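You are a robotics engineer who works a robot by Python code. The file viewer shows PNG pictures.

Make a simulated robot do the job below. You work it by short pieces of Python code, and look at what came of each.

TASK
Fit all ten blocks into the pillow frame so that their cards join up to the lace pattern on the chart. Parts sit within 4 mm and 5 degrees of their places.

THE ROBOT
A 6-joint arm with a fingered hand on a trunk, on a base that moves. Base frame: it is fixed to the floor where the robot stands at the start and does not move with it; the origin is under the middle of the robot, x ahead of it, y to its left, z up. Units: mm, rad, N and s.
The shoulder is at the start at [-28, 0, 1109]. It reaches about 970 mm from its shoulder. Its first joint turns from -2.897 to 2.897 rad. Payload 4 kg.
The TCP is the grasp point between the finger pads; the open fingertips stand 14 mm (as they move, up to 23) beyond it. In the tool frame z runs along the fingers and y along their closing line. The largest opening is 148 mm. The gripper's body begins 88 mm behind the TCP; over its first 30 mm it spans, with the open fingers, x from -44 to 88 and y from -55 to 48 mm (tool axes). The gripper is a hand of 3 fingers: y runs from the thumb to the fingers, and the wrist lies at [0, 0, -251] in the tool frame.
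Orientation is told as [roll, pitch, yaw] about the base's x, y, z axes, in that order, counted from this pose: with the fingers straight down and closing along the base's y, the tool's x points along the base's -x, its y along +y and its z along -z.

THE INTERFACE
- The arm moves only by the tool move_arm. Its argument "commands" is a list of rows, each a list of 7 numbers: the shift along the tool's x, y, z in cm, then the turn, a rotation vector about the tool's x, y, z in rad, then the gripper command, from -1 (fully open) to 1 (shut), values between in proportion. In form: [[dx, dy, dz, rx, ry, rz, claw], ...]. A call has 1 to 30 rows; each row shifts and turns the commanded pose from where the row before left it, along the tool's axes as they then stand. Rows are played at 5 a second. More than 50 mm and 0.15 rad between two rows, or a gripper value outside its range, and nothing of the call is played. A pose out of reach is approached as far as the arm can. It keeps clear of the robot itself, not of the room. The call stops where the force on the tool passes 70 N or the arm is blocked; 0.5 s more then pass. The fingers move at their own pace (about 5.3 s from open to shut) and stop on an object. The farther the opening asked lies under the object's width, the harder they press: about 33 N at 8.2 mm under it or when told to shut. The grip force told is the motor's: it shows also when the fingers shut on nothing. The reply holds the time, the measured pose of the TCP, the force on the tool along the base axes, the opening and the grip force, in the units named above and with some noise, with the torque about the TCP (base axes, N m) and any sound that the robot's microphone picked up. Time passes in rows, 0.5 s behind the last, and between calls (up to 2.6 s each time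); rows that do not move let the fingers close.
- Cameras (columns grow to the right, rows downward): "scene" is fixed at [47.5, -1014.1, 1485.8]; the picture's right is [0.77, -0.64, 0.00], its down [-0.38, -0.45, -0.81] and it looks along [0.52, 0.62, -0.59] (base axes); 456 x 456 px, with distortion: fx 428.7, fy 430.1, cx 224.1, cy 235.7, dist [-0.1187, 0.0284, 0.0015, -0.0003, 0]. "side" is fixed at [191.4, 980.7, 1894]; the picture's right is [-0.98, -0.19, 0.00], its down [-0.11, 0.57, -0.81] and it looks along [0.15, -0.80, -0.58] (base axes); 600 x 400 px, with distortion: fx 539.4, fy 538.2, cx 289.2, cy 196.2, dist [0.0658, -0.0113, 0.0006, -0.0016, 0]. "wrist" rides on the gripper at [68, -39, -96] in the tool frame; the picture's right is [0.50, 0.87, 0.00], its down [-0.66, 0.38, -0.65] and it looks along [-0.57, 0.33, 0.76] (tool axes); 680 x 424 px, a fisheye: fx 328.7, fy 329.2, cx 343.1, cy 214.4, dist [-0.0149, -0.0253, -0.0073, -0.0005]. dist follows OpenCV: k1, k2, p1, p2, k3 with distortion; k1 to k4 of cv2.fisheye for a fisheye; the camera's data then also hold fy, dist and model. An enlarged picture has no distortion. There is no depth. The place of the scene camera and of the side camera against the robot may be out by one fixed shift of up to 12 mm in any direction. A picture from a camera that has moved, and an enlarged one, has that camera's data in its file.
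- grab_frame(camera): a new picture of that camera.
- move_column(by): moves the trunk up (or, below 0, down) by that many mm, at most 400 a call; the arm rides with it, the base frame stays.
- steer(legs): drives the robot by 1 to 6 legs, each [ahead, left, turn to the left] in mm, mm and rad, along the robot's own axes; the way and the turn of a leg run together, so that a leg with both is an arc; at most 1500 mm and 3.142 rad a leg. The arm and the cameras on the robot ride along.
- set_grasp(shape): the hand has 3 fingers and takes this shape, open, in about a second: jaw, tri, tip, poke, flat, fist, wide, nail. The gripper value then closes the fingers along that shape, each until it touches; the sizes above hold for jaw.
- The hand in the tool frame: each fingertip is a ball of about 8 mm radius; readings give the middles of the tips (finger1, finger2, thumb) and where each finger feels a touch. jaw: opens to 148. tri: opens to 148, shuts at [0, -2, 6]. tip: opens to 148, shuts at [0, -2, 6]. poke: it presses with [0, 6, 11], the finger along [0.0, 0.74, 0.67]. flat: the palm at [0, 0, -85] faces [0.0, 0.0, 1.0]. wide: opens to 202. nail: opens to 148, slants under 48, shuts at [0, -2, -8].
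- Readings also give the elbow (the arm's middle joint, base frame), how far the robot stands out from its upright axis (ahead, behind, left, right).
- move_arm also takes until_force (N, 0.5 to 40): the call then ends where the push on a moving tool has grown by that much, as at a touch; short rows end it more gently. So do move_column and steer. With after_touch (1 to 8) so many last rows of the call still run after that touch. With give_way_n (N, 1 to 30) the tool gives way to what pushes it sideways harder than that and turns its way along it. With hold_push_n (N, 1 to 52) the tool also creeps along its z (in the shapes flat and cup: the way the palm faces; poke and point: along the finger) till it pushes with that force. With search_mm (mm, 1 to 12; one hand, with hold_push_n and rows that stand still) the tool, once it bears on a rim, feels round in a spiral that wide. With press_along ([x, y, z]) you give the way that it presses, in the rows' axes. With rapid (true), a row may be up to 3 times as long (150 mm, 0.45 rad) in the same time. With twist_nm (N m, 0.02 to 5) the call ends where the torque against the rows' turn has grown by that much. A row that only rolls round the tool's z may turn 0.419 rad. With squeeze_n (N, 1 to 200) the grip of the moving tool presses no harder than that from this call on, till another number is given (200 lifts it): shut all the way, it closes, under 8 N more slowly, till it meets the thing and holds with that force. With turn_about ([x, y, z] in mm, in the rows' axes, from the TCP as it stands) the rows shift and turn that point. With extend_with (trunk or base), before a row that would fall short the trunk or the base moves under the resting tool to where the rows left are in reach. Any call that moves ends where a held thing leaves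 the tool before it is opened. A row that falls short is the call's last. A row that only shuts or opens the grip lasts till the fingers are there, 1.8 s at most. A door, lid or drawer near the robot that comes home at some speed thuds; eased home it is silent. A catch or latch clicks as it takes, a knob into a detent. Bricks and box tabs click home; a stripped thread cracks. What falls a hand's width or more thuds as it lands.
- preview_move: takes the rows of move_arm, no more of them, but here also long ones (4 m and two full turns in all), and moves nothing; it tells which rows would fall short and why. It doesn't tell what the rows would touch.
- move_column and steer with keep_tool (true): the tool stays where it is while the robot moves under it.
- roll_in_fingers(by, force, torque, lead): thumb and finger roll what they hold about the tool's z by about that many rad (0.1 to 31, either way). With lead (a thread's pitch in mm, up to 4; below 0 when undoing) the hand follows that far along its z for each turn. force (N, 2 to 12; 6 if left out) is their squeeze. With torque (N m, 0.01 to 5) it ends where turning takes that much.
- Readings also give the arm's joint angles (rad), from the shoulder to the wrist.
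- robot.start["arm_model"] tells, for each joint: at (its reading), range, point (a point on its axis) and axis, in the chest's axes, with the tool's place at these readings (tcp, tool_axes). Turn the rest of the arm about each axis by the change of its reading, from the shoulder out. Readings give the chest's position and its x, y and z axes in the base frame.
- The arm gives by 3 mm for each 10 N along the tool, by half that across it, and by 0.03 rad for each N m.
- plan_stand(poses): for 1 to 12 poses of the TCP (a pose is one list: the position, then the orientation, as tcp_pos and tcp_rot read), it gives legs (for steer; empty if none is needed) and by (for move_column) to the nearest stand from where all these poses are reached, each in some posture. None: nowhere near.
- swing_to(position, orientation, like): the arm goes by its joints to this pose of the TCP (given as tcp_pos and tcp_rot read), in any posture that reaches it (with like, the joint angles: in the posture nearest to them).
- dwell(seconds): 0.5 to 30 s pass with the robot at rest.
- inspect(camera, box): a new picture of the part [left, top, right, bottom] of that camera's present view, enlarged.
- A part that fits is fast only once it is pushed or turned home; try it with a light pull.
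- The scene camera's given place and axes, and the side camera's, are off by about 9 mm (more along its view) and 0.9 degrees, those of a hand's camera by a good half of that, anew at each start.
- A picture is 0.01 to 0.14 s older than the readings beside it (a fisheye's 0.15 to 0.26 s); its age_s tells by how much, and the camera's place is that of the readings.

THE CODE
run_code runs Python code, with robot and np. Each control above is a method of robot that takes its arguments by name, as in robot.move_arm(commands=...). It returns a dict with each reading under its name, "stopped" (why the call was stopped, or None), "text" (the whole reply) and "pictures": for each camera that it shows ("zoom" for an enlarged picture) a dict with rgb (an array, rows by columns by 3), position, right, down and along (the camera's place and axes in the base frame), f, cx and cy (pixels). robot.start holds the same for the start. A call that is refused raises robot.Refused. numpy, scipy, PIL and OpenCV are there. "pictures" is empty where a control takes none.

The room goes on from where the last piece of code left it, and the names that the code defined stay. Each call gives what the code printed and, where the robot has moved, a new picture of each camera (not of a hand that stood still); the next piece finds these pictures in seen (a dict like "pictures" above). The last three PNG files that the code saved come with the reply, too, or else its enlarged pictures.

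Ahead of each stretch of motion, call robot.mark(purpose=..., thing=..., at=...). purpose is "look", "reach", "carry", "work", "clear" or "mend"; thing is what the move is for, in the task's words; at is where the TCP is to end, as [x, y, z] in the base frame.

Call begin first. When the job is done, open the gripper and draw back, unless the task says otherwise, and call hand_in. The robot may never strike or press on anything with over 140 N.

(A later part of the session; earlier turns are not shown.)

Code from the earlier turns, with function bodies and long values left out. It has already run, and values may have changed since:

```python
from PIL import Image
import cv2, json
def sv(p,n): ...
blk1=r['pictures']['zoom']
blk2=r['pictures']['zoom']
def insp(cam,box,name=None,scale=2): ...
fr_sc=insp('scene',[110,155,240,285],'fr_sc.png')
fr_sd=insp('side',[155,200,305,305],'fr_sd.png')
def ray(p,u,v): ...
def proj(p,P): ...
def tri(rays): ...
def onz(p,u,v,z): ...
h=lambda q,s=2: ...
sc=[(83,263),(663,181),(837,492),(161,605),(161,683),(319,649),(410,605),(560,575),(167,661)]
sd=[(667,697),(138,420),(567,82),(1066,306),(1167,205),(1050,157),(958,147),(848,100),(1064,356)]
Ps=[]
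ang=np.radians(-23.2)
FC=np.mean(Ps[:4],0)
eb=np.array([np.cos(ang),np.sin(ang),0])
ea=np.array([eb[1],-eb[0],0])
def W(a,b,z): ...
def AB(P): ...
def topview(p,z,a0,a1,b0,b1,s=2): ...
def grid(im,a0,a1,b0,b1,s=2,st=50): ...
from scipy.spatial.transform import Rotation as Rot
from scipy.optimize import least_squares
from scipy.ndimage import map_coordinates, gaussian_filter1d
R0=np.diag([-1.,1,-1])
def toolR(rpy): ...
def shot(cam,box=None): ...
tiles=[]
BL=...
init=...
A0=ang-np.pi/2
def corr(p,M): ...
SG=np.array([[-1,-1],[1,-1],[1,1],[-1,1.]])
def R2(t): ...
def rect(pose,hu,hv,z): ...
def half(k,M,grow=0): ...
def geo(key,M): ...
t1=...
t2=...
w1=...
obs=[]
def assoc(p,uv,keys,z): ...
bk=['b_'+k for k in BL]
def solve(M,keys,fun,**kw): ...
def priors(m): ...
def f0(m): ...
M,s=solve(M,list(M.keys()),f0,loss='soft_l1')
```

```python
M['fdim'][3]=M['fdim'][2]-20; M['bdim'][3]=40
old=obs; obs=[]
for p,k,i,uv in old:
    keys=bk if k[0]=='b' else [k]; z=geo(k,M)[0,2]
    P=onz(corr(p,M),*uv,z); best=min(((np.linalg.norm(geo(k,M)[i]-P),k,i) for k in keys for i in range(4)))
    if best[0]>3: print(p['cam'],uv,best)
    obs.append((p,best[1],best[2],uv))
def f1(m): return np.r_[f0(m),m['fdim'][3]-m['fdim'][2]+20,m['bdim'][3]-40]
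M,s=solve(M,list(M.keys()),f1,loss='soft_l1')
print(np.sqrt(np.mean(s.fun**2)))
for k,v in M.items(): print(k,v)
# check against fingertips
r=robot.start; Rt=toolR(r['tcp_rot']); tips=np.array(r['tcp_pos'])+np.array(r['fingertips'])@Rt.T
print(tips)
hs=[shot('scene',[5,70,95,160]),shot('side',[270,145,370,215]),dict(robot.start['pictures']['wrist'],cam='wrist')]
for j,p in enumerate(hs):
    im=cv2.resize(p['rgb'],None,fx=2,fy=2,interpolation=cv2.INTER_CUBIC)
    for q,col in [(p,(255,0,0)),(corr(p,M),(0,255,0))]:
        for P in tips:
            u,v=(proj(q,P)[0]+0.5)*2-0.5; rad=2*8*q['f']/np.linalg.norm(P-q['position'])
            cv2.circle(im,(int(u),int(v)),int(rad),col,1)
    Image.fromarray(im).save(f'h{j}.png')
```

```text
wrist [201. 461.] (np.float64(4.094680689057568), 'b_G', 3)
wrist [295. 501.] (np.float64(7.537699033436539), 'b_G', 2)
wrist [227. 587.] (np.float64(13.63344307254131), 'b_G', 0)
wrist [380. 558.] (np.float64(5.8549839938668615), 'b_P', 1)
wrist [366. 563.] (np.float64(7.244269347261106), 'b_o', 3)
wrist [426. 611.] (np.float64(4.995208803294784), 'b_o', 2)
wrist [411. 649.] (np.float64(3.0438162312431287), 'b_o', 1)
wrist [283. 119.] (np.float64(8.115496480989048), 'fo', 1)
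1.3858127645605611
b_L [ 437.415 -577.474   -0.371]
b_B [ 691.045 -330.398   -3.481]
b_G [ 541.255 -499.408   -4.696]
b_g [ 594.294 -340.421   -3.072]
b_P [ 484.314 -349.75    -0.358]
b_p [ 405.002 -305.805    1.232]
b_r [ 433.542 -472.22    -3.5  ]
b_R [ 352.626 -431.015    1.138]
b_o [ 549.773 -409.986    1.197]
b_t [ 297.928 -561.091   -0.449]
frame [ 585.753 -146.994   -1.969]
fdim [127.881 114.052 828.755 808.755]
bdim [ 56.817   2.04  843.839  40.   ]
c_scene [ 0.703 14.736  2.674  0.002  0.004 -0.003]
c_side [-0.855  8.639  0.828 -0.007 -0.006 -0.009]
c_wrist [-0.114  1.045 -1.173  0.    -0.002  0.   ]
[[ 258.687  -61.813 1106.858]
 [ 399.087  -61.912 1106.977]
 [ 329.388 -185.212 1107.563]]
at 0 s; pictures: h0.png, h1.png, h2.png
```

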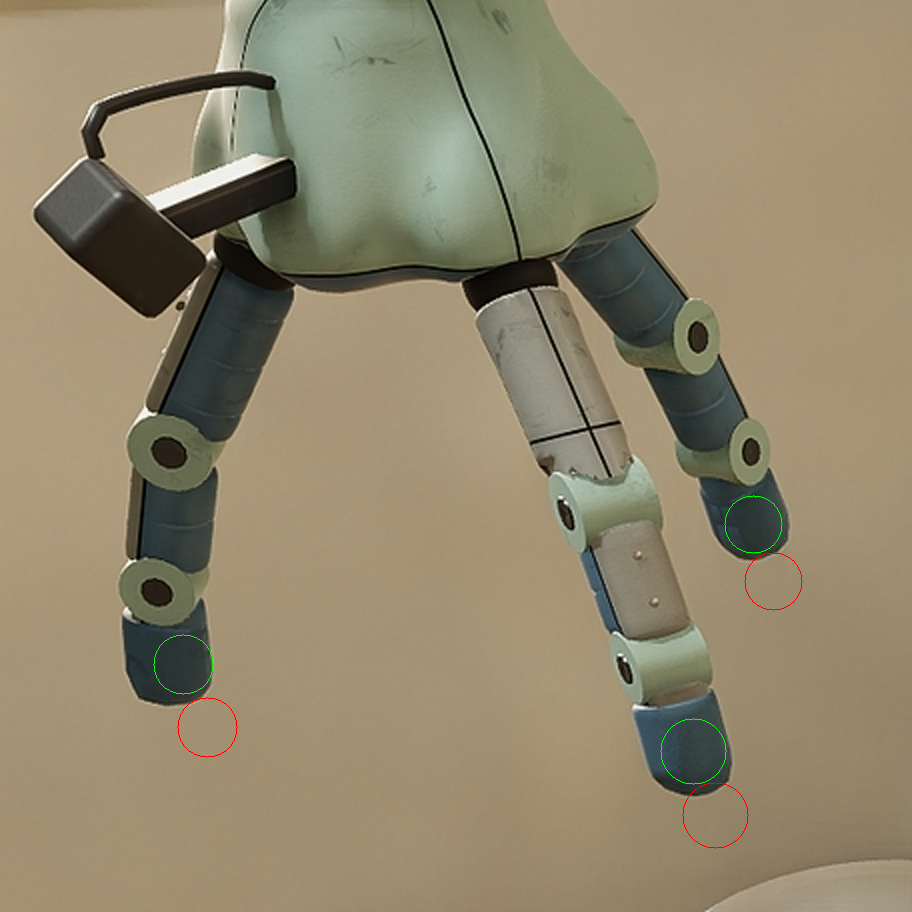

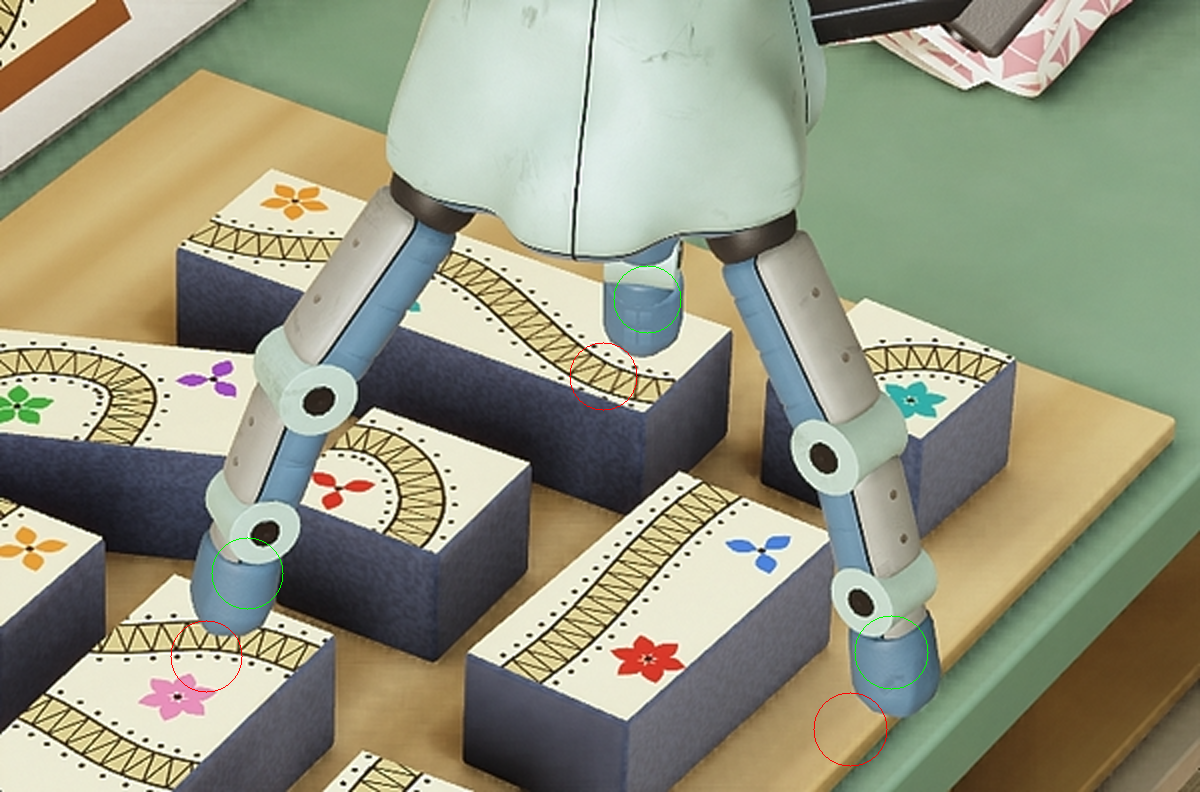

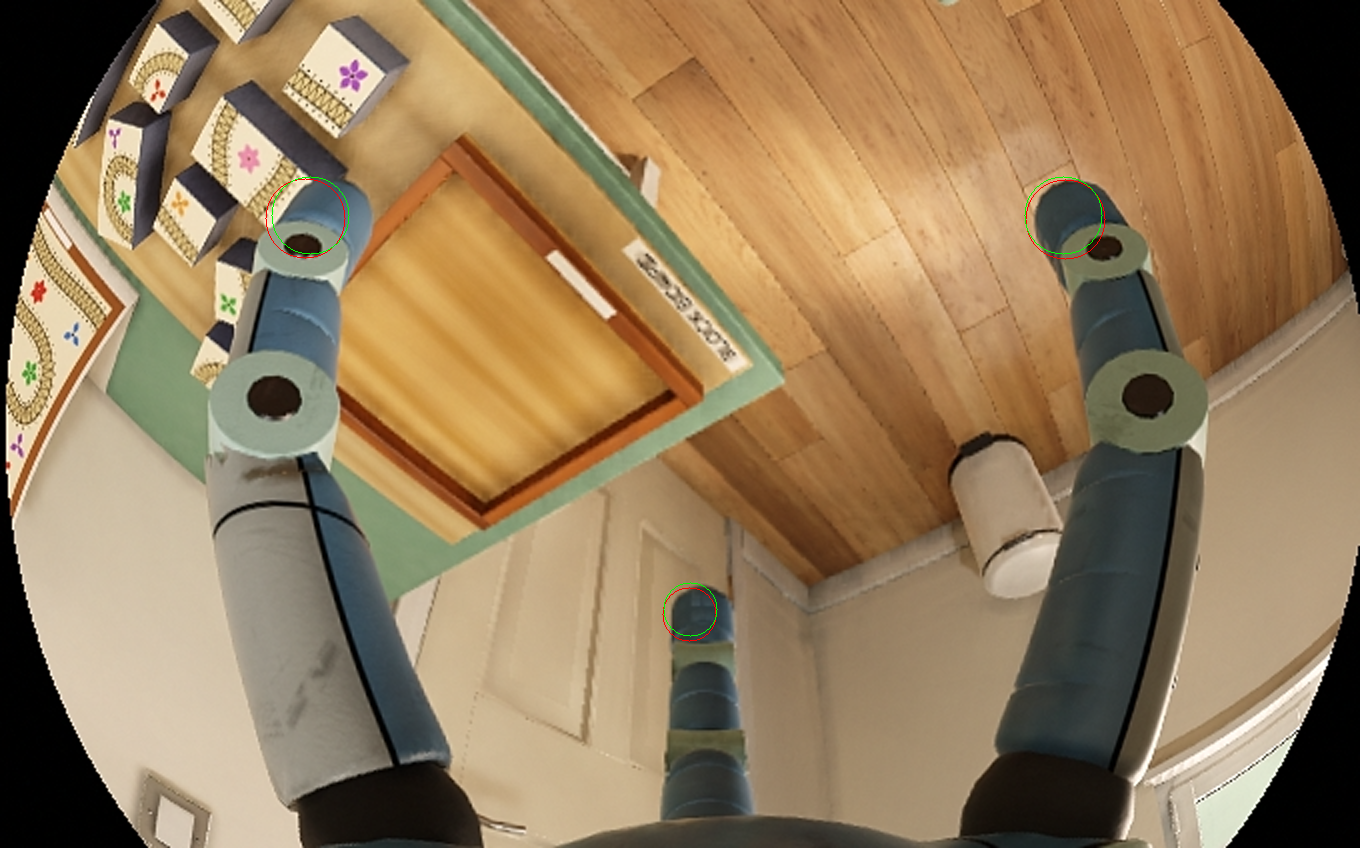

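```python
M['hub']=np.array([70.,-40,9,78,-12,8])
hubobs=[(0,0,0,(168,452)),(0,0,1,(156,592)),(0,2,0,(565,512)),(0,2,1,(625,668)),(0,1,0,(697,336)),(0,1,1,(751,451)),
(1,1,0,(319,400)),(1,1,1,(264,533)),(1,0,0,(823,458)),(1,0,1,(860,602)),
(2,2,0,(274,397)),(2,2,1,(303,245)),(2,0,0,(1147,396)),(2,0,1,(1104,247))]
tipobs=[(0,0,(167,673)),(0,2,(688,762)),(0,1,(752,528)),(1,1,(230,598)),(1,0,(898,678)),(1,2,(643,322)),(2,1,(702,613))]
FA=np.radians([30,150,-90])
wp=robot.start['pictures']['wrist']
T0=np.array(robot.start['tcp_pos']); Rt0=toolR(robot.start['tcp_rot'])
print('cam in tool',(wp['position']-T0)@Rt0, wp['right']@Rt0, wp['down']@Rt0, wp['along']@Rt0)
def fhand(m):
    cs=[corr(p,m) for p in hs];out=[]
    for ci,fi,hi,uv in hubobs:
        rr,z,w=m['hub'][3*hi:3*hi+3]; er=np.array([np.cos(FA[fi]),np.sin(FA[fi]),0]); et=np.array([-er[1],er[0],0])
        C=T0+Rt0@(rr*er+[0,0,z]); n=Rt0@et; sg=np.sign(n@(cs[ci]['position']-C))
        out.append((proj(cs[ci],C+sg*w*n)[0]-h(uv))/1.0)
    for ci,fi,uv in tipobs:
        er=np.array([np.cos(FA[fi]),np.sin(FA[fi]),0])
        out.append((proj(cs[ci],T0+Rt0@(82*er+[0,0,6]))[0]-h(uv))/2.5)
    return np.concatenate(out)
obs=[o for o in obs if np.linalg.norm(proj(corr(o[0],M),geo(o[1],M)[o[2]])[0]-o[3])<4]
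M,s=solve(M,list(M.keys()),lambda m:np.r_[f1(m),fhand(m)],loss='soft_l1')
print(np.sqrt(np.mean(s.fun**2)),fhand(M).round(1))
for k,v in M.items(): print(k,v)
```

```text
cam in tool [ 67.494 -39.194 -96.987] [0.5   0.866 0.   ] [-0.654  0.377 -0.656] [-0.568  0.328  0.755]
0.5730429830341787 [ 0.8 -0.3 -0.3 -0.3  0.3 -0.2 -0.6  0.2  0.1  0.5  0.   0.3 -0.   0.3  0.1 -0.  -0.4 -0.4  0.6  0.1 -1.1 -0.2  1.1 -0.  -0.2 -0.1  0.6  0.4  0.8 -0.3 -0.
 -0.4 -0.   0.2  0.6  0.3 -0.9 -0.2 -0.  -0.1 -0.  -0.5]
b_L [ 433.86  -577.011   -0.375]
b_B [ 685.76  -333.921   -3.487]
b_G [ 536.99  -500.302   -4.695]
b_g [ 589.985 -343.43    -3.077]
b_P [ 481.104 -352.279   -0.364]
b_p [ 402.922 -308.427    1.228]
b_r [ 430.415 -473.002   -3.505]
b_R [ 350.62  -431.884    1.133]
b_o [ 545.822 -411.843    1.19 ]
b_t [ 296.116 -560.118   -0.454]
frame [ 582.412 -152.242   -1.973]
fdim [126.412 112.862 835.065 815.065]
bdim [ 56.228   2.119 850.052  40.   ]
c_scene [-4.488 12.245  7.497  0.002  0.007  0.   ]
c_side [-1.713  2.096 17.118 -0.008 -0.004 -0.007]
c_wrist [-3.202  0.005 -4.266 -0.002 -0.005  0.002]
hub [ 65.984 -47.953   8.708  77.777 -16.068   7.979]
at 0 s; pictures: none, as the robot has not moved
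```

```python
z1=shot('wrist',[135,0,215,80]);sv(z1,'z1.png')
z2=shot('scene',[145,325,200,380]);Image.fromarray(z2['rgb']).resize((912,912),Image.LANCZOS).save('z2.png')
z3=shot('wrist',[490,70,600,180]);sv(z3,'z3.png')
print(z1['f'],z2['f'],z3['f'])
```

```text
1283.4 3447.9 989.6
at 0 s; pictures: z1.png, z2.png, z3.png
```

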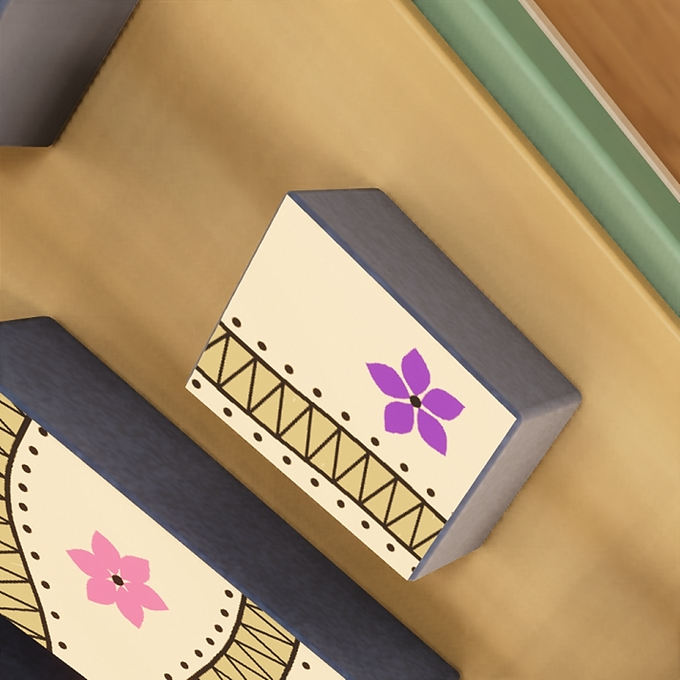

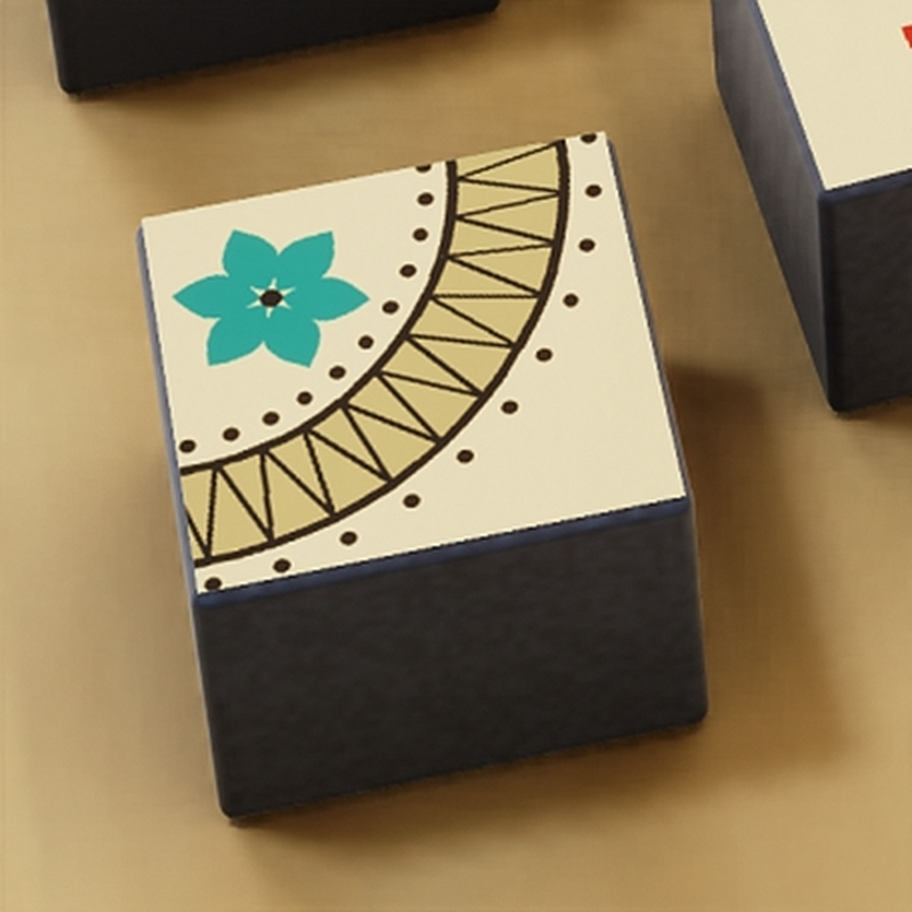

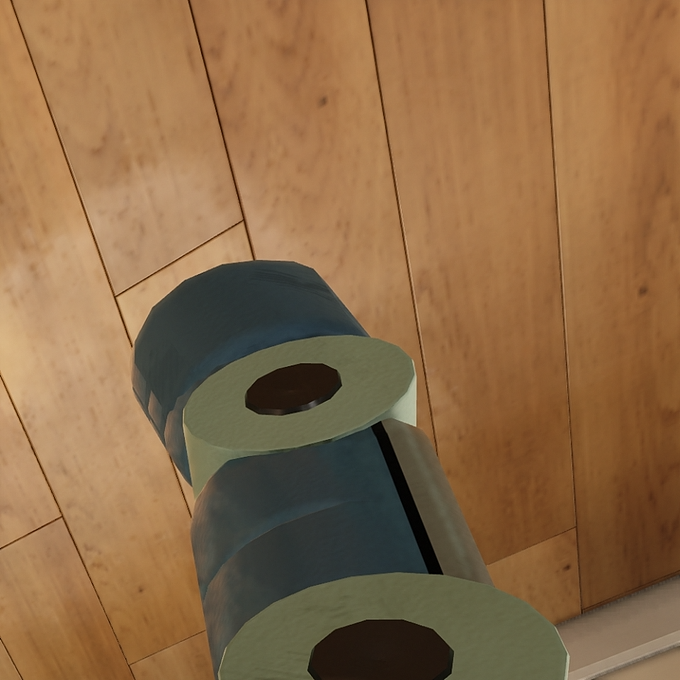

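```python
def geo(key,M):
    if key=='fo': return rect(M['frame'],M['fdim'][0],M['fdim'][0],M['fdim'][2])
    if key=='fi': return rect(M['frame'],M['fdim'][1],M['fdim'][1],M['fdim'][2])
    if key=='ff': return rect(M['frame'],M['fdim'][4],M['fdim'][4],M['fdim'][3])
    if key[0]=='b': return rect(M[key],*half(key[2],M),M['bdim'][2])
    if key[0]=='i': return rect(M[key],*half(key[2],M),M['bdim'][3])   # in the frame
    if key[0]=='h':   # free 6 dof: x,y,yaw,z,tiltx,tilty
        v=M[key]; c=rect(np.array([0,0,v[2]]),*half(key[2],M),0)
        return c@Rot.from_rotvec([v[4],v[5],0]).as_matrix().T+[v[0],v[1],v[3]]
M['fdim']=np.r_[M['fdim'][:4],M['fdim'][1]]; M['bdim'][3]=856
def occluded(P,cam,M,keys):
    occ=np.zeros(len(P),bool)
    for k in keys:
        c=geo(k,M); ctr=c.mean(0); hu,hv=half(k[2],M,1.5); Rm=np.eye(3);Rm[:2,:2]=R2(M[k][2])
        o=(P-ctr)@Rm; d=(cam-P)@Rm
        lo=np.array([-hu,-hv,-41]);hi=np.array([hu,hv,0.5 if k[0]=='h' else -0.5])
        with np.errstate(divide='ignore',invalid='ignore'):
            t1=(lo-o)/d;t2=(hi-o)/d
        tn=np.minimum(t1,t2).max(1);tf=np.maximum(t1,t2).min(1)
        occ|=(tn<tf)&(tf>0)&(tn<1)
    return occ
def handocc(P,p):
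    if 'segs' not in p: return np.zeros(len(P),bool)
    cam=p['position']; d=P-cam; Ln=np.linalg.norm(d,axis=1); d=d/Ln[:,None]; occ=np.zeros(len(P),bool)
    for c,rad in p['segs']:
        t=d@(c-cam); dist=np.linalg.norm(np.cross(d,c-cam),axis=1); occ|=(dist<rad)&(t>0)&(t<Ln+5)
    return occ
def handsegs(r):
    T=np.array(r['tcp_pos']);Rt=toolR(r['tcp_rot']);S=[]
    for i,tp in enumerate(np.array(r['fingertips'])):
        er=np.array([np.cos(FA[i]),np.sin(FA[i]),0]); rr=np.hypot(*tp[:2])
        pts=[tp,tp+[0,0,-22],er*(66-(82-rr)*0.35)+[0,0,-48],er*36+[0,0,-92]]
        for a,b in zip(pts[:-1],pts[1:]):
            for t in np.linspace(0,1,7): S.append((T+Rt@(a+(b-a)*t),12.5))
    return S,[(T+Rt@np.array([0,0,-z]),52) for z in range(115,300,25)]+[(T+Rt@np.array([68,-39,-100]),28)]
def tag(p,r):
    a,b=handsegs(r); p['segs']=a if p['cam']=='wrist' else a+b; return p
def edges(p,M,key,win,present):
    q=corr(p,M); C=geo(key,M); im=p['rgb'].astype(float); Hh,Ww=im.shape[:2]; out=[]
    card=key[0]!='f'
    for e in range(4):
        A,B=C[e],C[(e+1)%4]; Ln=np.linalg.norm(B-A); t=np.arange(2,Ln-1.9,1.5 if card else 5)/Ln
        P=A+np.outer(t,B-A); nrm=(A+B)/2-C.mean(0); nrm/=np.linalg.norm(nrm)
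        if key=='ff' and (q['position']-A)@nrm>-10: continue
        ok=~occluded(P,q['position'],M,[k for k in present if k!=key])&~handocc(P,q)&((P-q['position'])@q['along']>10)
        uv=proj(q,P); ok&=(uv[:,0]>10)&(uv[:,0]<Ww-10)&(uv[:,1]>10)&(uv[:,1]<Hh-10)
        if ok.sum()<4: continue
        P=P[ok];uv=uv[ok]; d=uv[-1]-uv[0]; d/=np.linalg.norm(d); n=np.array([-d[1],d[0]])
        sc_=(proj(q,P+nrm)-uv)@n
        if sc_.mean()<0: n=-n;sc_=-sc_
        pts=[];scs=[]
        for u,s_ in zip(uv,sc_):
            w=max(win*s_,2.0); ss=np.arange(-w-4,w+4.01,0.25); xy=u+np.outer(ss,n)
            if xy.min()<0 or xy[:,0].max()>Ww-1 or xy[:,1].max()>Hh-1: continue
            pr=np.stack([map_coordinates(im[...,c],[xy[:,1],xy[:,0]],order=1) for c in range(3)],1)
            g=gaussian_filter1d(pr,3,axis=0,order=1)*4
            if card:
                ins=np.roll(pr,11,axis=0); cream=(ins[:,2]>135)&(ins[:,1]>160)&(ins[:,2]>0.70*ins[:,0])&(ins[:,0]>ins[:,2])
                gm=-(g[:,2]*0.6+g[:,1]*0.4); sc2=gm*cream
            else: gm=np.linalg.norm(g,axis=1); sc2=gm
            j=16+np.argmax(sc2[16:-16])
            if sc2[j]<(14 if card else 6) or gm[j]<gm[j-1] or gm[j]<gm[j+1]: continue
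            dj=0.5*(gm[j-1]-gm[j+1])/(gm[j-1]-2*gm[j]+gm[j+1]-1e-9)
            pts.append(u+n*(ss[j]+dj*0.25));scs.append(s_)
        if len(pts)<4: continue
        pts=np.array(pts);scs=np.array(scs); x=pts@d;y=pts@n; best=None; rng=np.random.default_rng(0)
        for _ in range(60):
            i,j=rng.choice(len(x),2,replace=False)
            if abs(x[i]-x[j])<1: continue
            k=(y[i]-y[j])/(x[i]-x[j])
            if abs(k)>0.2: continue
            inl=np.abs(y-y[i]-k*(x-x[i]))<0.6
            if best is None or inl.sum()>best.sum(): best=inl
        if best is None or best.sum()<4: continue
        out.append((p,key,e,pts[best],scs[best].mean()))
    return out
def eres(E,m,each=False):
    cs={};gs={};out=[]
    for p,key,e,pts,s_ in E:
        if id(p) not in cs: cs[id(p)]=corr(p,m)
        if key not in gs: gs[key]=geo(key,m)
        q=cs[id(p)];C=gs[key]; N=np.cross(C[e]-q['position'],C[(e+1)%4]-q['position'])
        l=np.array([N@q['right'],N@q['down'],N@q['along']]); l/=np.hypot(l[0],l[1])
        r=(pts[:,0]-q['cx'])*l[0]+(pts[:,1]-q['cy'])*l[1]+q['f']*l[2]
        if each: out.append(r/s_);continue
        k=len(r)//2; sig=np.hypot(0.25,s_*(0.08 if key[0]!='f' else 0.3))*np.sqrt(1+8/len(r))
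        out.append(np.array([r[:k].mean(),r[k:].mean()])/sig)
    return out if each else np.concatenate(out)
def overlay(p,M,keys,E=(),name='ov.png',s=2):
    im=cv2.resize(p['rgb'],None,fx=s,fy=s,interpolation=cv2.INTER_CUBIC);q=corr(p,M)
    for k in keys:
        C=geo(k,M)
        for e in range(4):
            P=C[e]+np.outer(np.linspace(0,1,12),C[(e+1)%4]-C[e]); P=P[(P-q['position'])@q['along']>10]
            if len(P)>1: cv2.polylines(im,[np.int32(((proj(q,P)+0.5)*s-0.5).clip(-5000,5000)*16)],False,(0,255,0),1,cv2.LINE_AA,4)
    for pp,key,e,pts,_ in E:
        if pp is p:
            for u in pts: cv2.circle(im,tuple(np.int32(np.round((u+0.5)*s-0.5))),1,(255,0,0),-1)
    Image.fromarray(im).save(name)
pics0=tiles+[z1,z2,fr_sc,fr_sd,shot('wrist',[200,150,360,270]),shot('wrist',[190,55,320,170])]
for p in pics0: tag(p,robot.start)
for it in range(2):
    E0=[x for p in pics0 for k in bk+['fo','fi','ff'] for x in edges(p,M,k,2.0 if it==0 else 1.2,bk)]
    M,s=solve(M,list(M.keys()),lambda m:np.r_[eres(E0,m),fhand(m),priors(m),m['bdim'][3]-m['bdim'][2]-6],loss='soft_l1',max_nfev=25)
    print(len(E0),np.sqrt(np.mean(s.fun**2)))
for k,v in M.items(): print(k,v)
overlay(fr_sd,M,bk+['fo','fi','ff'],E0,'o1.png');overlay(pics0[-2],M,bk+['fo','fi','ff'],E0,'o2.png',s=1.5);overlay(fr_sc,M,bk+['fo','fi','ff'],E0,'o3.png')
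```

```text
318 0.8965984076884029
319 0.8915819153307148
b_L [ 434.048 -577.227   -0.377]
b_B [ 685.531 -333.972   -3.476]
b_G [ 537.398 -500.72    -4.694]
b_g [ 590.086 -343.555   -3.064]
b_P [ 481.727 -352.672   -0.367]
b_p [ 403.201 -308.577    1.222]
b_r [ 430.476 -473.543   -3.506]
b_R [ 350.828 -432.192    1.136]
b_o [ 546.06  -412.351    1.186]
b_t [ 296.48  -560.423   -0.454]
frame [ 582.78  -152.344   -1.972]
fdim [126.732 112.854 835.13  814.036 115.355]
bdim [ 56.262   2.394 849.962 855.962]
c_scene [-5.222 13.775  7.258  0.003  0.008  0.001]
c_side [-1.048  3.654 18.082 -0.006 -0.004 -0.008]
c_wrist [-3.126 -0.166 -4.224 -0.002 -0.005  0.003]
hub [ 66.024 -47.917   8.82   77.783 -16.068   8.09 ]
at 0 s; pictures: o1.png, o2.png, o3.png
```

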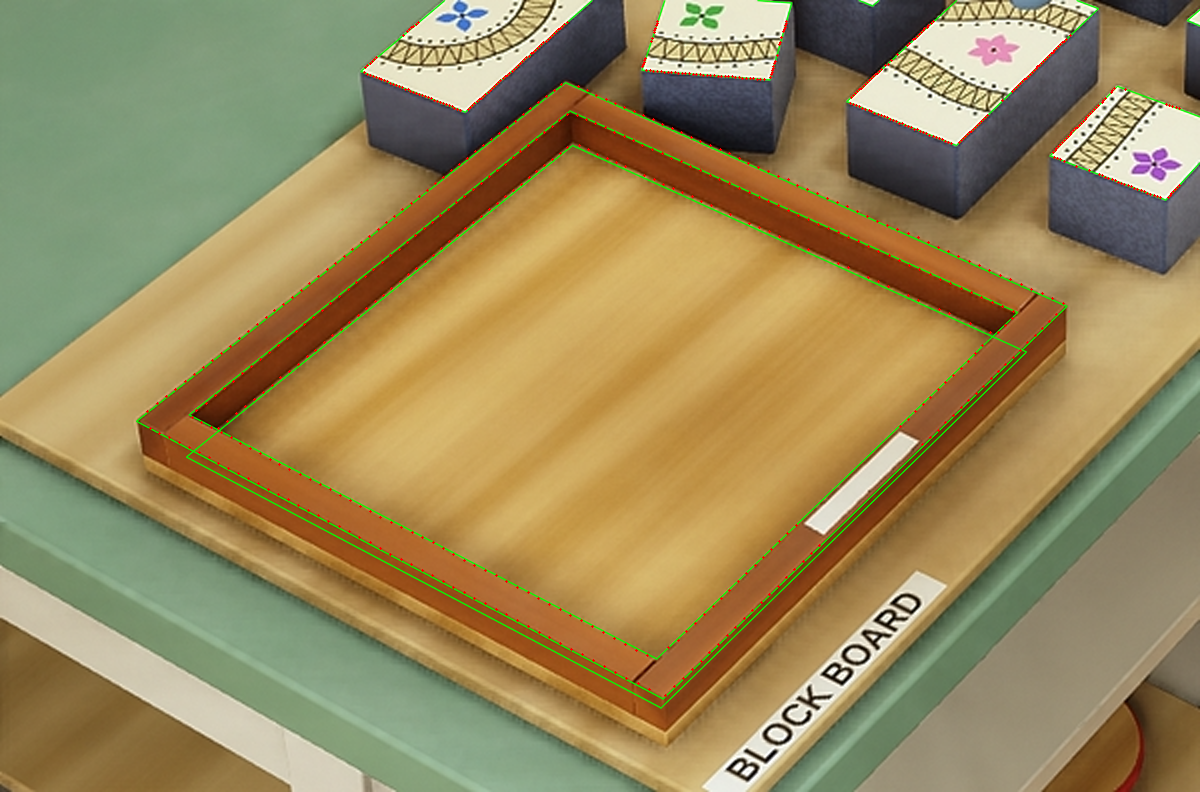

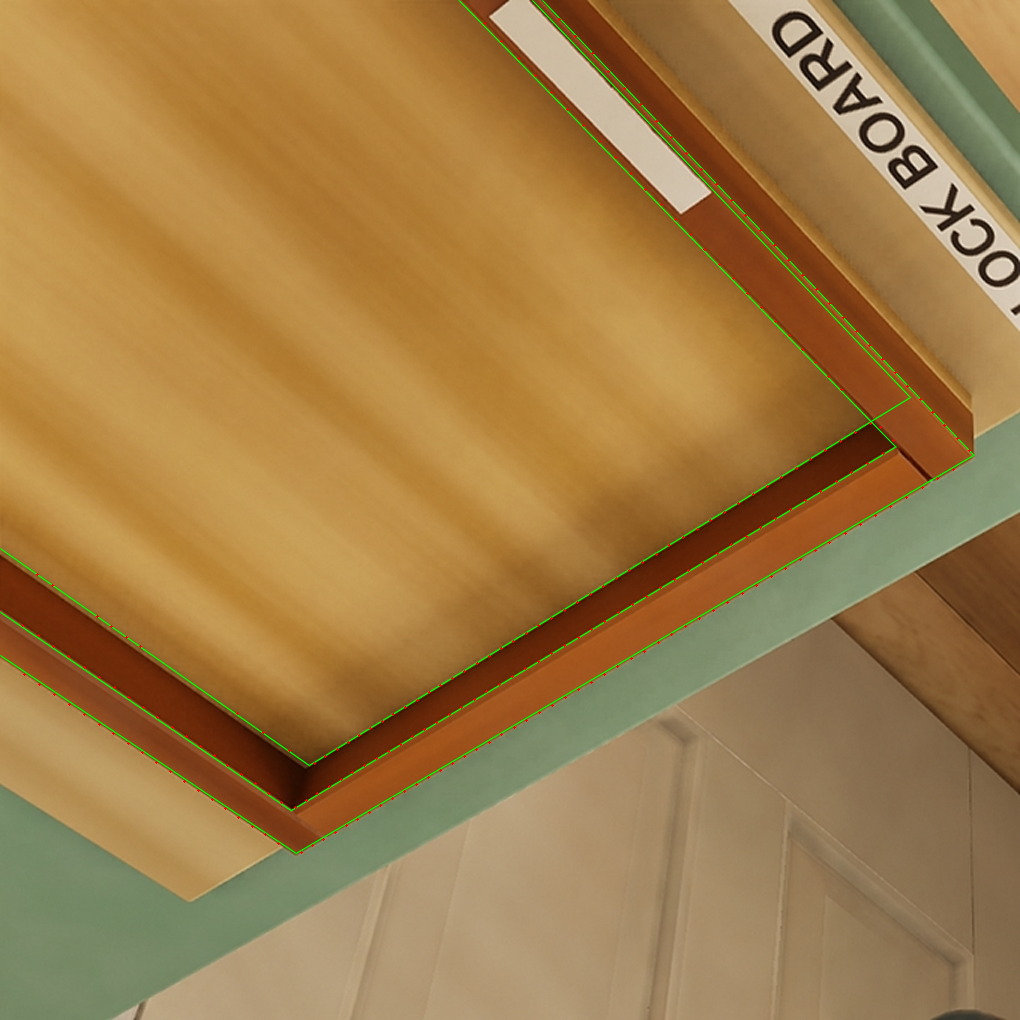

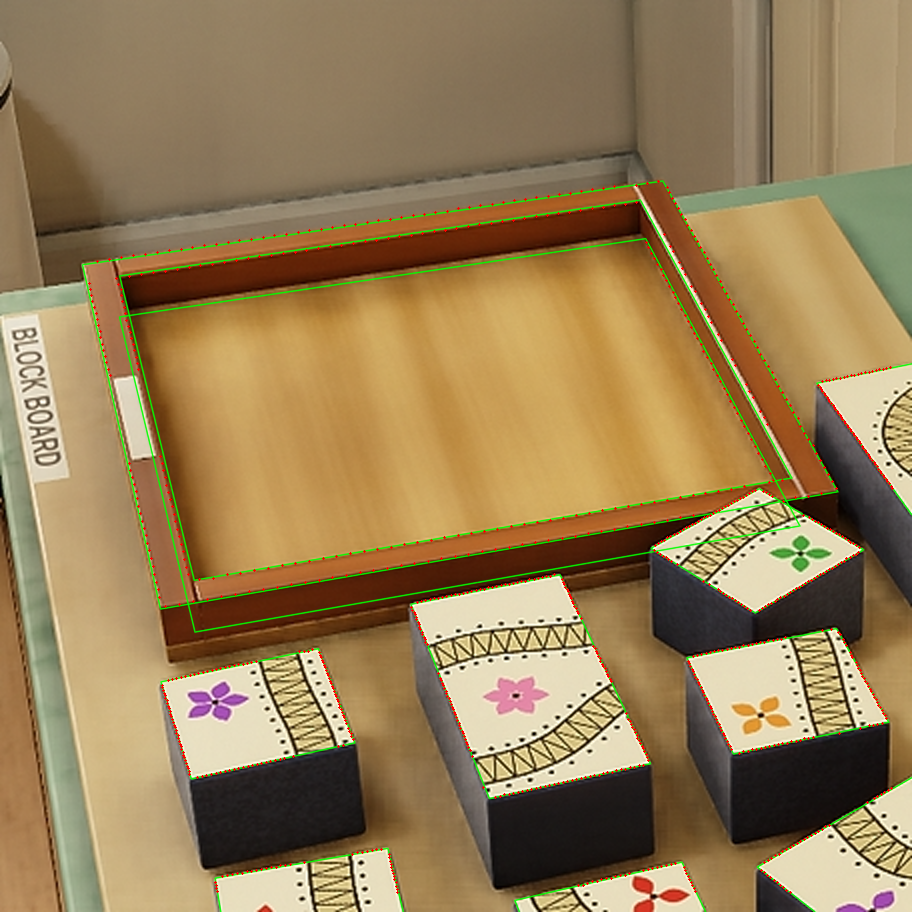

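```python
M['fdim'][3]=816.3;M['fdim'][4]=112.7
E0=[x for p in pics0 for k in bk+['fo','fi','ff'] for x in edges(p,M,k,1.2,bk)]
M,s=solve(M,list(M.keys()),lambda m:np.r_[eres(E0,m),fhand(m),priors(m),m['bdim'][3]-m['bdim'][2]-6],loss='soft_l1',max_nfev=25)
print(M['fdim'],M['bdim'],M['frame'])
def sideview(p,key,e,grow,s=10):
    q=corr(p,M);C=geo(key,M);A,B=C[e],C[(e+1)%4];d=(B-A)/np.linalg.norm(B-A);n=(A+B)/2-C.mean(0);n/=np.linalg.norm(n)
    X,Z=np.meshgrid(np.arange(-35,35,1/s),np.arange(5,-48,-1/s))
    P=(A+B)/2+n*grow+X.reshape(-1,1)*d+Z.reshape(-1,1)*[0,0,1]
    uv=proj(q,P).reshape(X.shape+(2,)).astype(np.float32);im=cv2.remap(p['rgb'],uv[...,0],uv[...,1],cv2.INTER_CUBIC)
    im=(255*(im/255.)**0.6).astype(np.uint8)
    for x in (-27.5,27.5):
        for y in range(0,im.shape[0],40): cv2.line(im,(int((x+35)*s),y),(int((x+35)*s),y+12),(255,0,0),1)
    for x in range(0,700,40): cv2.line(im,(x,450),(x+12,450),(255,0,0),1)
    return im
Image.fromarray(np.vstack([sideview(z2,'b_t',0,0.5),sideview(z1,'b_p',2,0.5)])).save('sv.png')
FC=np.r_[M['frame'][:2],835.]; A0=M['frame'][2]; ea=np.array([np.cos(A0),np.sin(A0),0]); eb=np.array([-ea[1],ea[0],0])
for k in BL: print(k,AB(M['b_'+k]).round(1),round((np.degrees(M['b_'+k][2]-A0)+180)%360-180,1))
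poses=[[*M['b_'+k][:2],848,0,0,0] for k in 'LBGtp']+[[*W(a,b,z),0,0,0] for a,b,z in [(-28,84,855),(-84,0,855),(-56,-84,855),(84,-84,920),(84,56,920)]]
r=robot.plan_stand(poses=[[float(x) for x in p] for p in poses]);print(r['text'])
base=insp('side',[300,200,600,400],'base.png')
```

```text
[126.726 112.76  835.071 817.943 113.002] [ 56.264   2.395 849.959 855.959] [ 582.8   -152.406   -1.972]
L [449.3  28.7] 91.3
B [127.3 165.4] -86.2
G [338.5  94.1] -156.0
g [173.3  81.3] -62.6
P [223.9 -14.9] 92.0
p [ 213.9 -104.5] -177.0
r [355.2 -15. ] -87.9
R [ 348.1 -104.5] 178.0
o [253.8  67.6] -179.1
t [ 487.4 -104.5] 87.0
legs: [[150.0, -150.0, 0.0]]
by: 0.0
at 0 s; pictures: scene, wrist, side, sv.png, base.png
```

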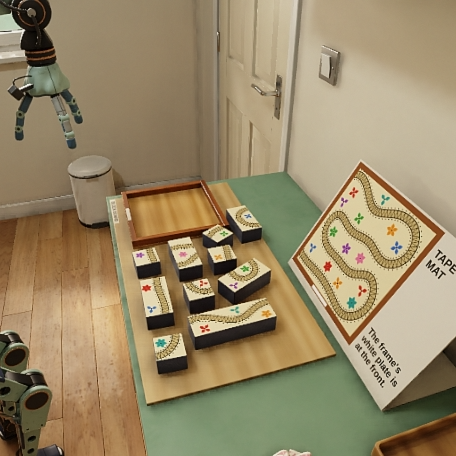

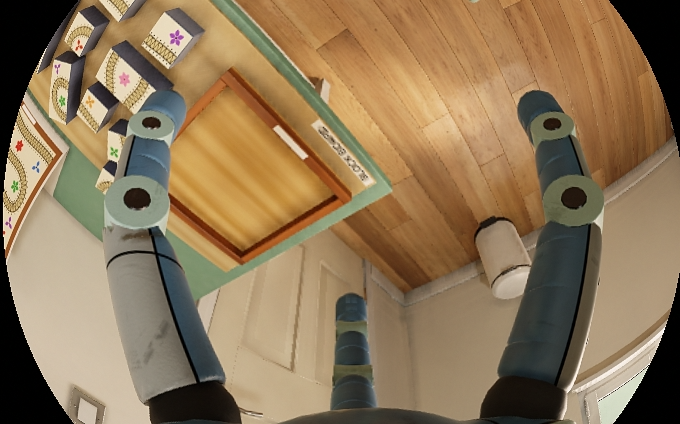

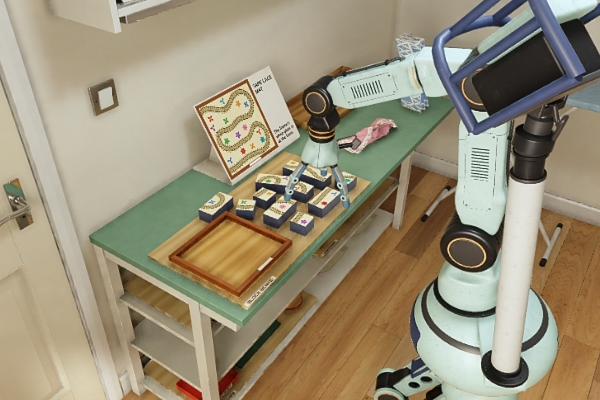

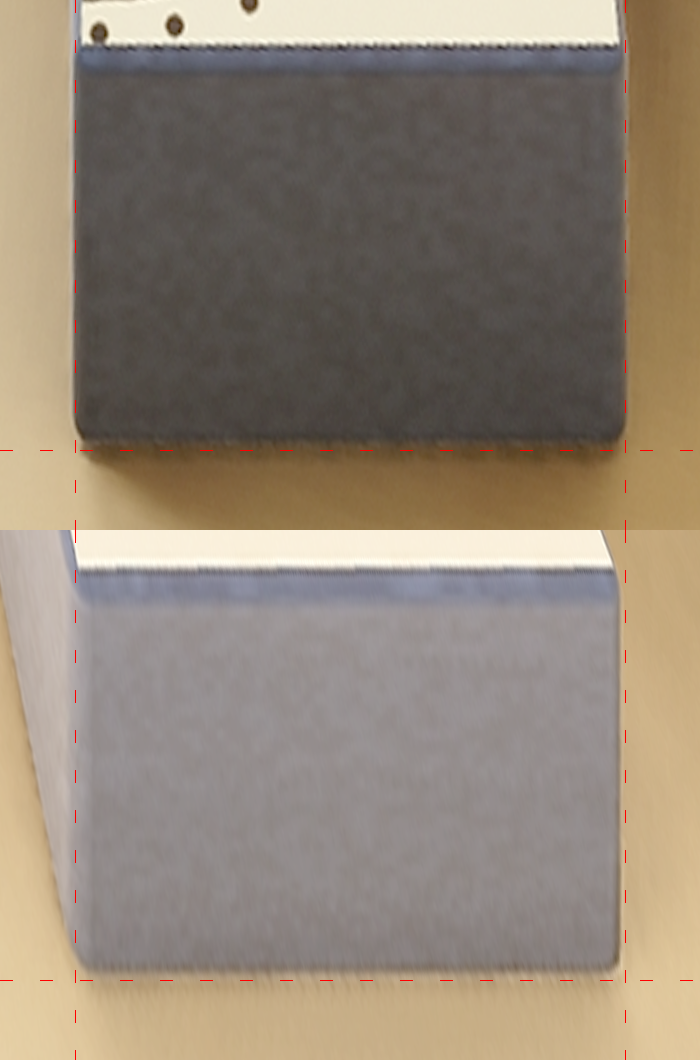

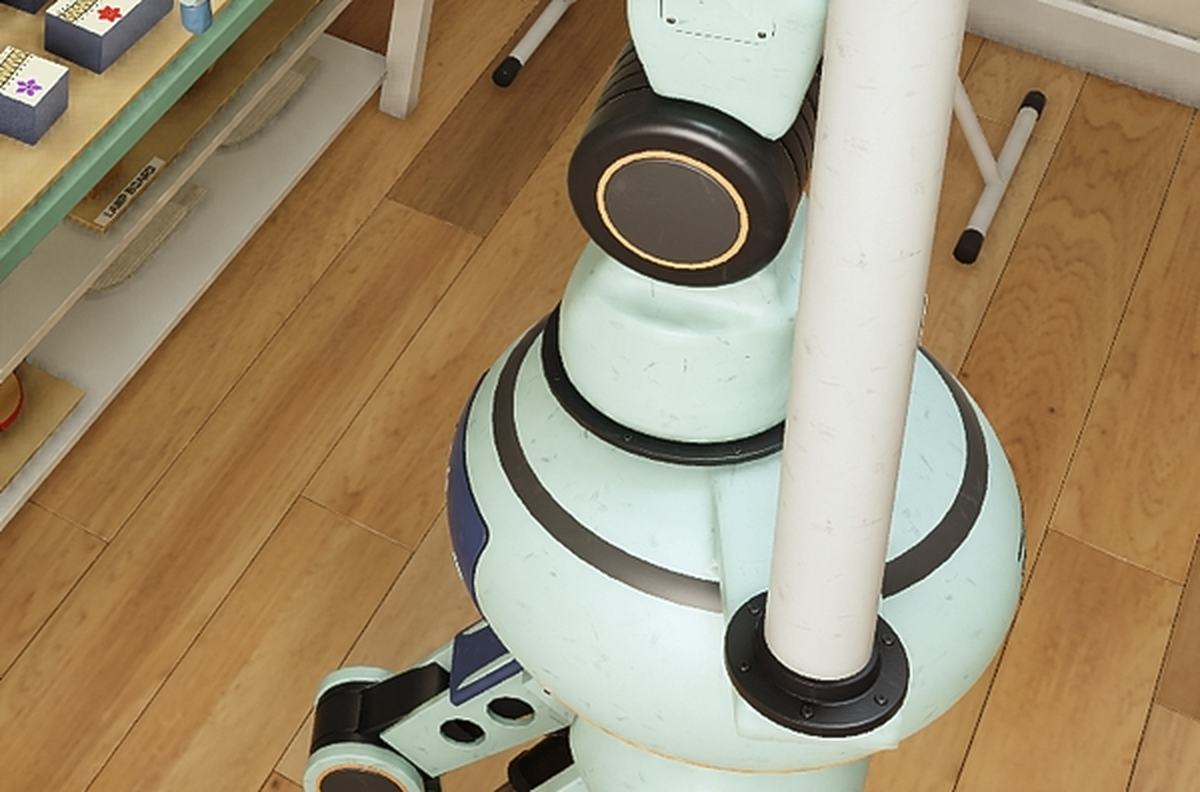

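```python
sc0=corr(dict(seen['scene'],cam='scene'),M); sd0=corr(dict(seen['side'],cam='side'),M)
for uv in [(106,196),(143,455)]: print('edge scene',AB(onz(sc0,*uv,803)))
for uv in [(243,321),(412,148)]: print('edge side',AB(onz(sd0,*uv,803)))
for d in [600,640,660,680,700,720,760]:
    r=robot.plan_stand(poses=[[d,0,848,0,0,0],[d,0,930,0,0,0]]);print(d,r['text'].replace('\n',' '))
def rel(p0,R0_,p1,R1):
    return np.r_[R0_.T@(np.array(p1)-p0)/10,Rot.from_matrix(R0_.T@R1).as_rotvec()]
for d in [640,660,680,700,730]:
    r=robot.preview_move(commands=[[*map(float,rel(T0,Rt0,[d,0,850],R0)),-1]]);print(d,r['text'])
k1=insp('scene',[0,316,140,456],'k1.png')
k2=insp('side',[350,300,500,400],'k2.png')
```

```text
edge scene [-174.817 -172.1  ]
edge scene [ 652.317 -185.162]
edge side [-174.074 -177.414]
edge side [ 870.302 -183.947]
600 legs: [[75.0, 0.0, 0.0]] by: 0.0
640 legs: [[150.0, 0.0, 0.0]] by: 0.0
660 legs: [[150.0, 0.0, 0.0]] by: 0.0
680 legs: [[150.0, 0.0, 0.0]] by: 0.0
700 legs: [[150.0, 0.0, 0.0]] by: 0.0
720 legs: [[225.0, 0.0, 0.0]] by: 0.0
760 legs: [[225.0, 0.0, 0.0]] by: 0.0
640 every row is in reach
fingertips at the last pose, as now bent (base frame): [[571.0, 41.0, 846.0], [713.0, 41.0, 846.0], [642.0, -82.0, 846.0]]
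660 every row is in reach
fingertips at the last pose, as now bent (base frame): [[591.0, 41.0, 846.0], [733.0, 41.0, 846.0], [662.0, -82.0, 846.0]]
680 every row is in reach
fingertips at the last pose, as now bent (base frame): [[611.0, 41.0, 846.0], [753.0, 41.0, 846.0], [682.0, -82.0, 846.0]]
700 would fall short: row 1 (row 1: the arm is stretched; short by 7.0 mm and 0.0 rad; the last pose is in reach with the trunk moved by 50.0 mm; with extend_with the robot looks for a place from which the rows are in reach)
fingertips at the last pose, as now bent (base frame): [[631.0, 41.0, 846.0], [773.0, 41.0, 846.0], [702.0, -82.0, 846.0]]
730 would fall short: row 1 (row 1: the arm is stretched; short by 44.0 mm and 0.0 rad; no clear posture reaches the last pose from here; it does with the base 100.0 mm ahead and 0.0 to the left; it does with the tool turned by [0.0, -0.524, 0.0] rad about the base axes; with extend_with the robot looks for a place from which the rows are in reach)
fingertips at the last pose, as now bent (base frame): [[661.0, 41.0, 846.0], [803.0, 41.0, 846.0], [732.0, -82.0, 846.0]]
at 0 s; pictures: scene, wrist, side, k1.png, k2.png
```

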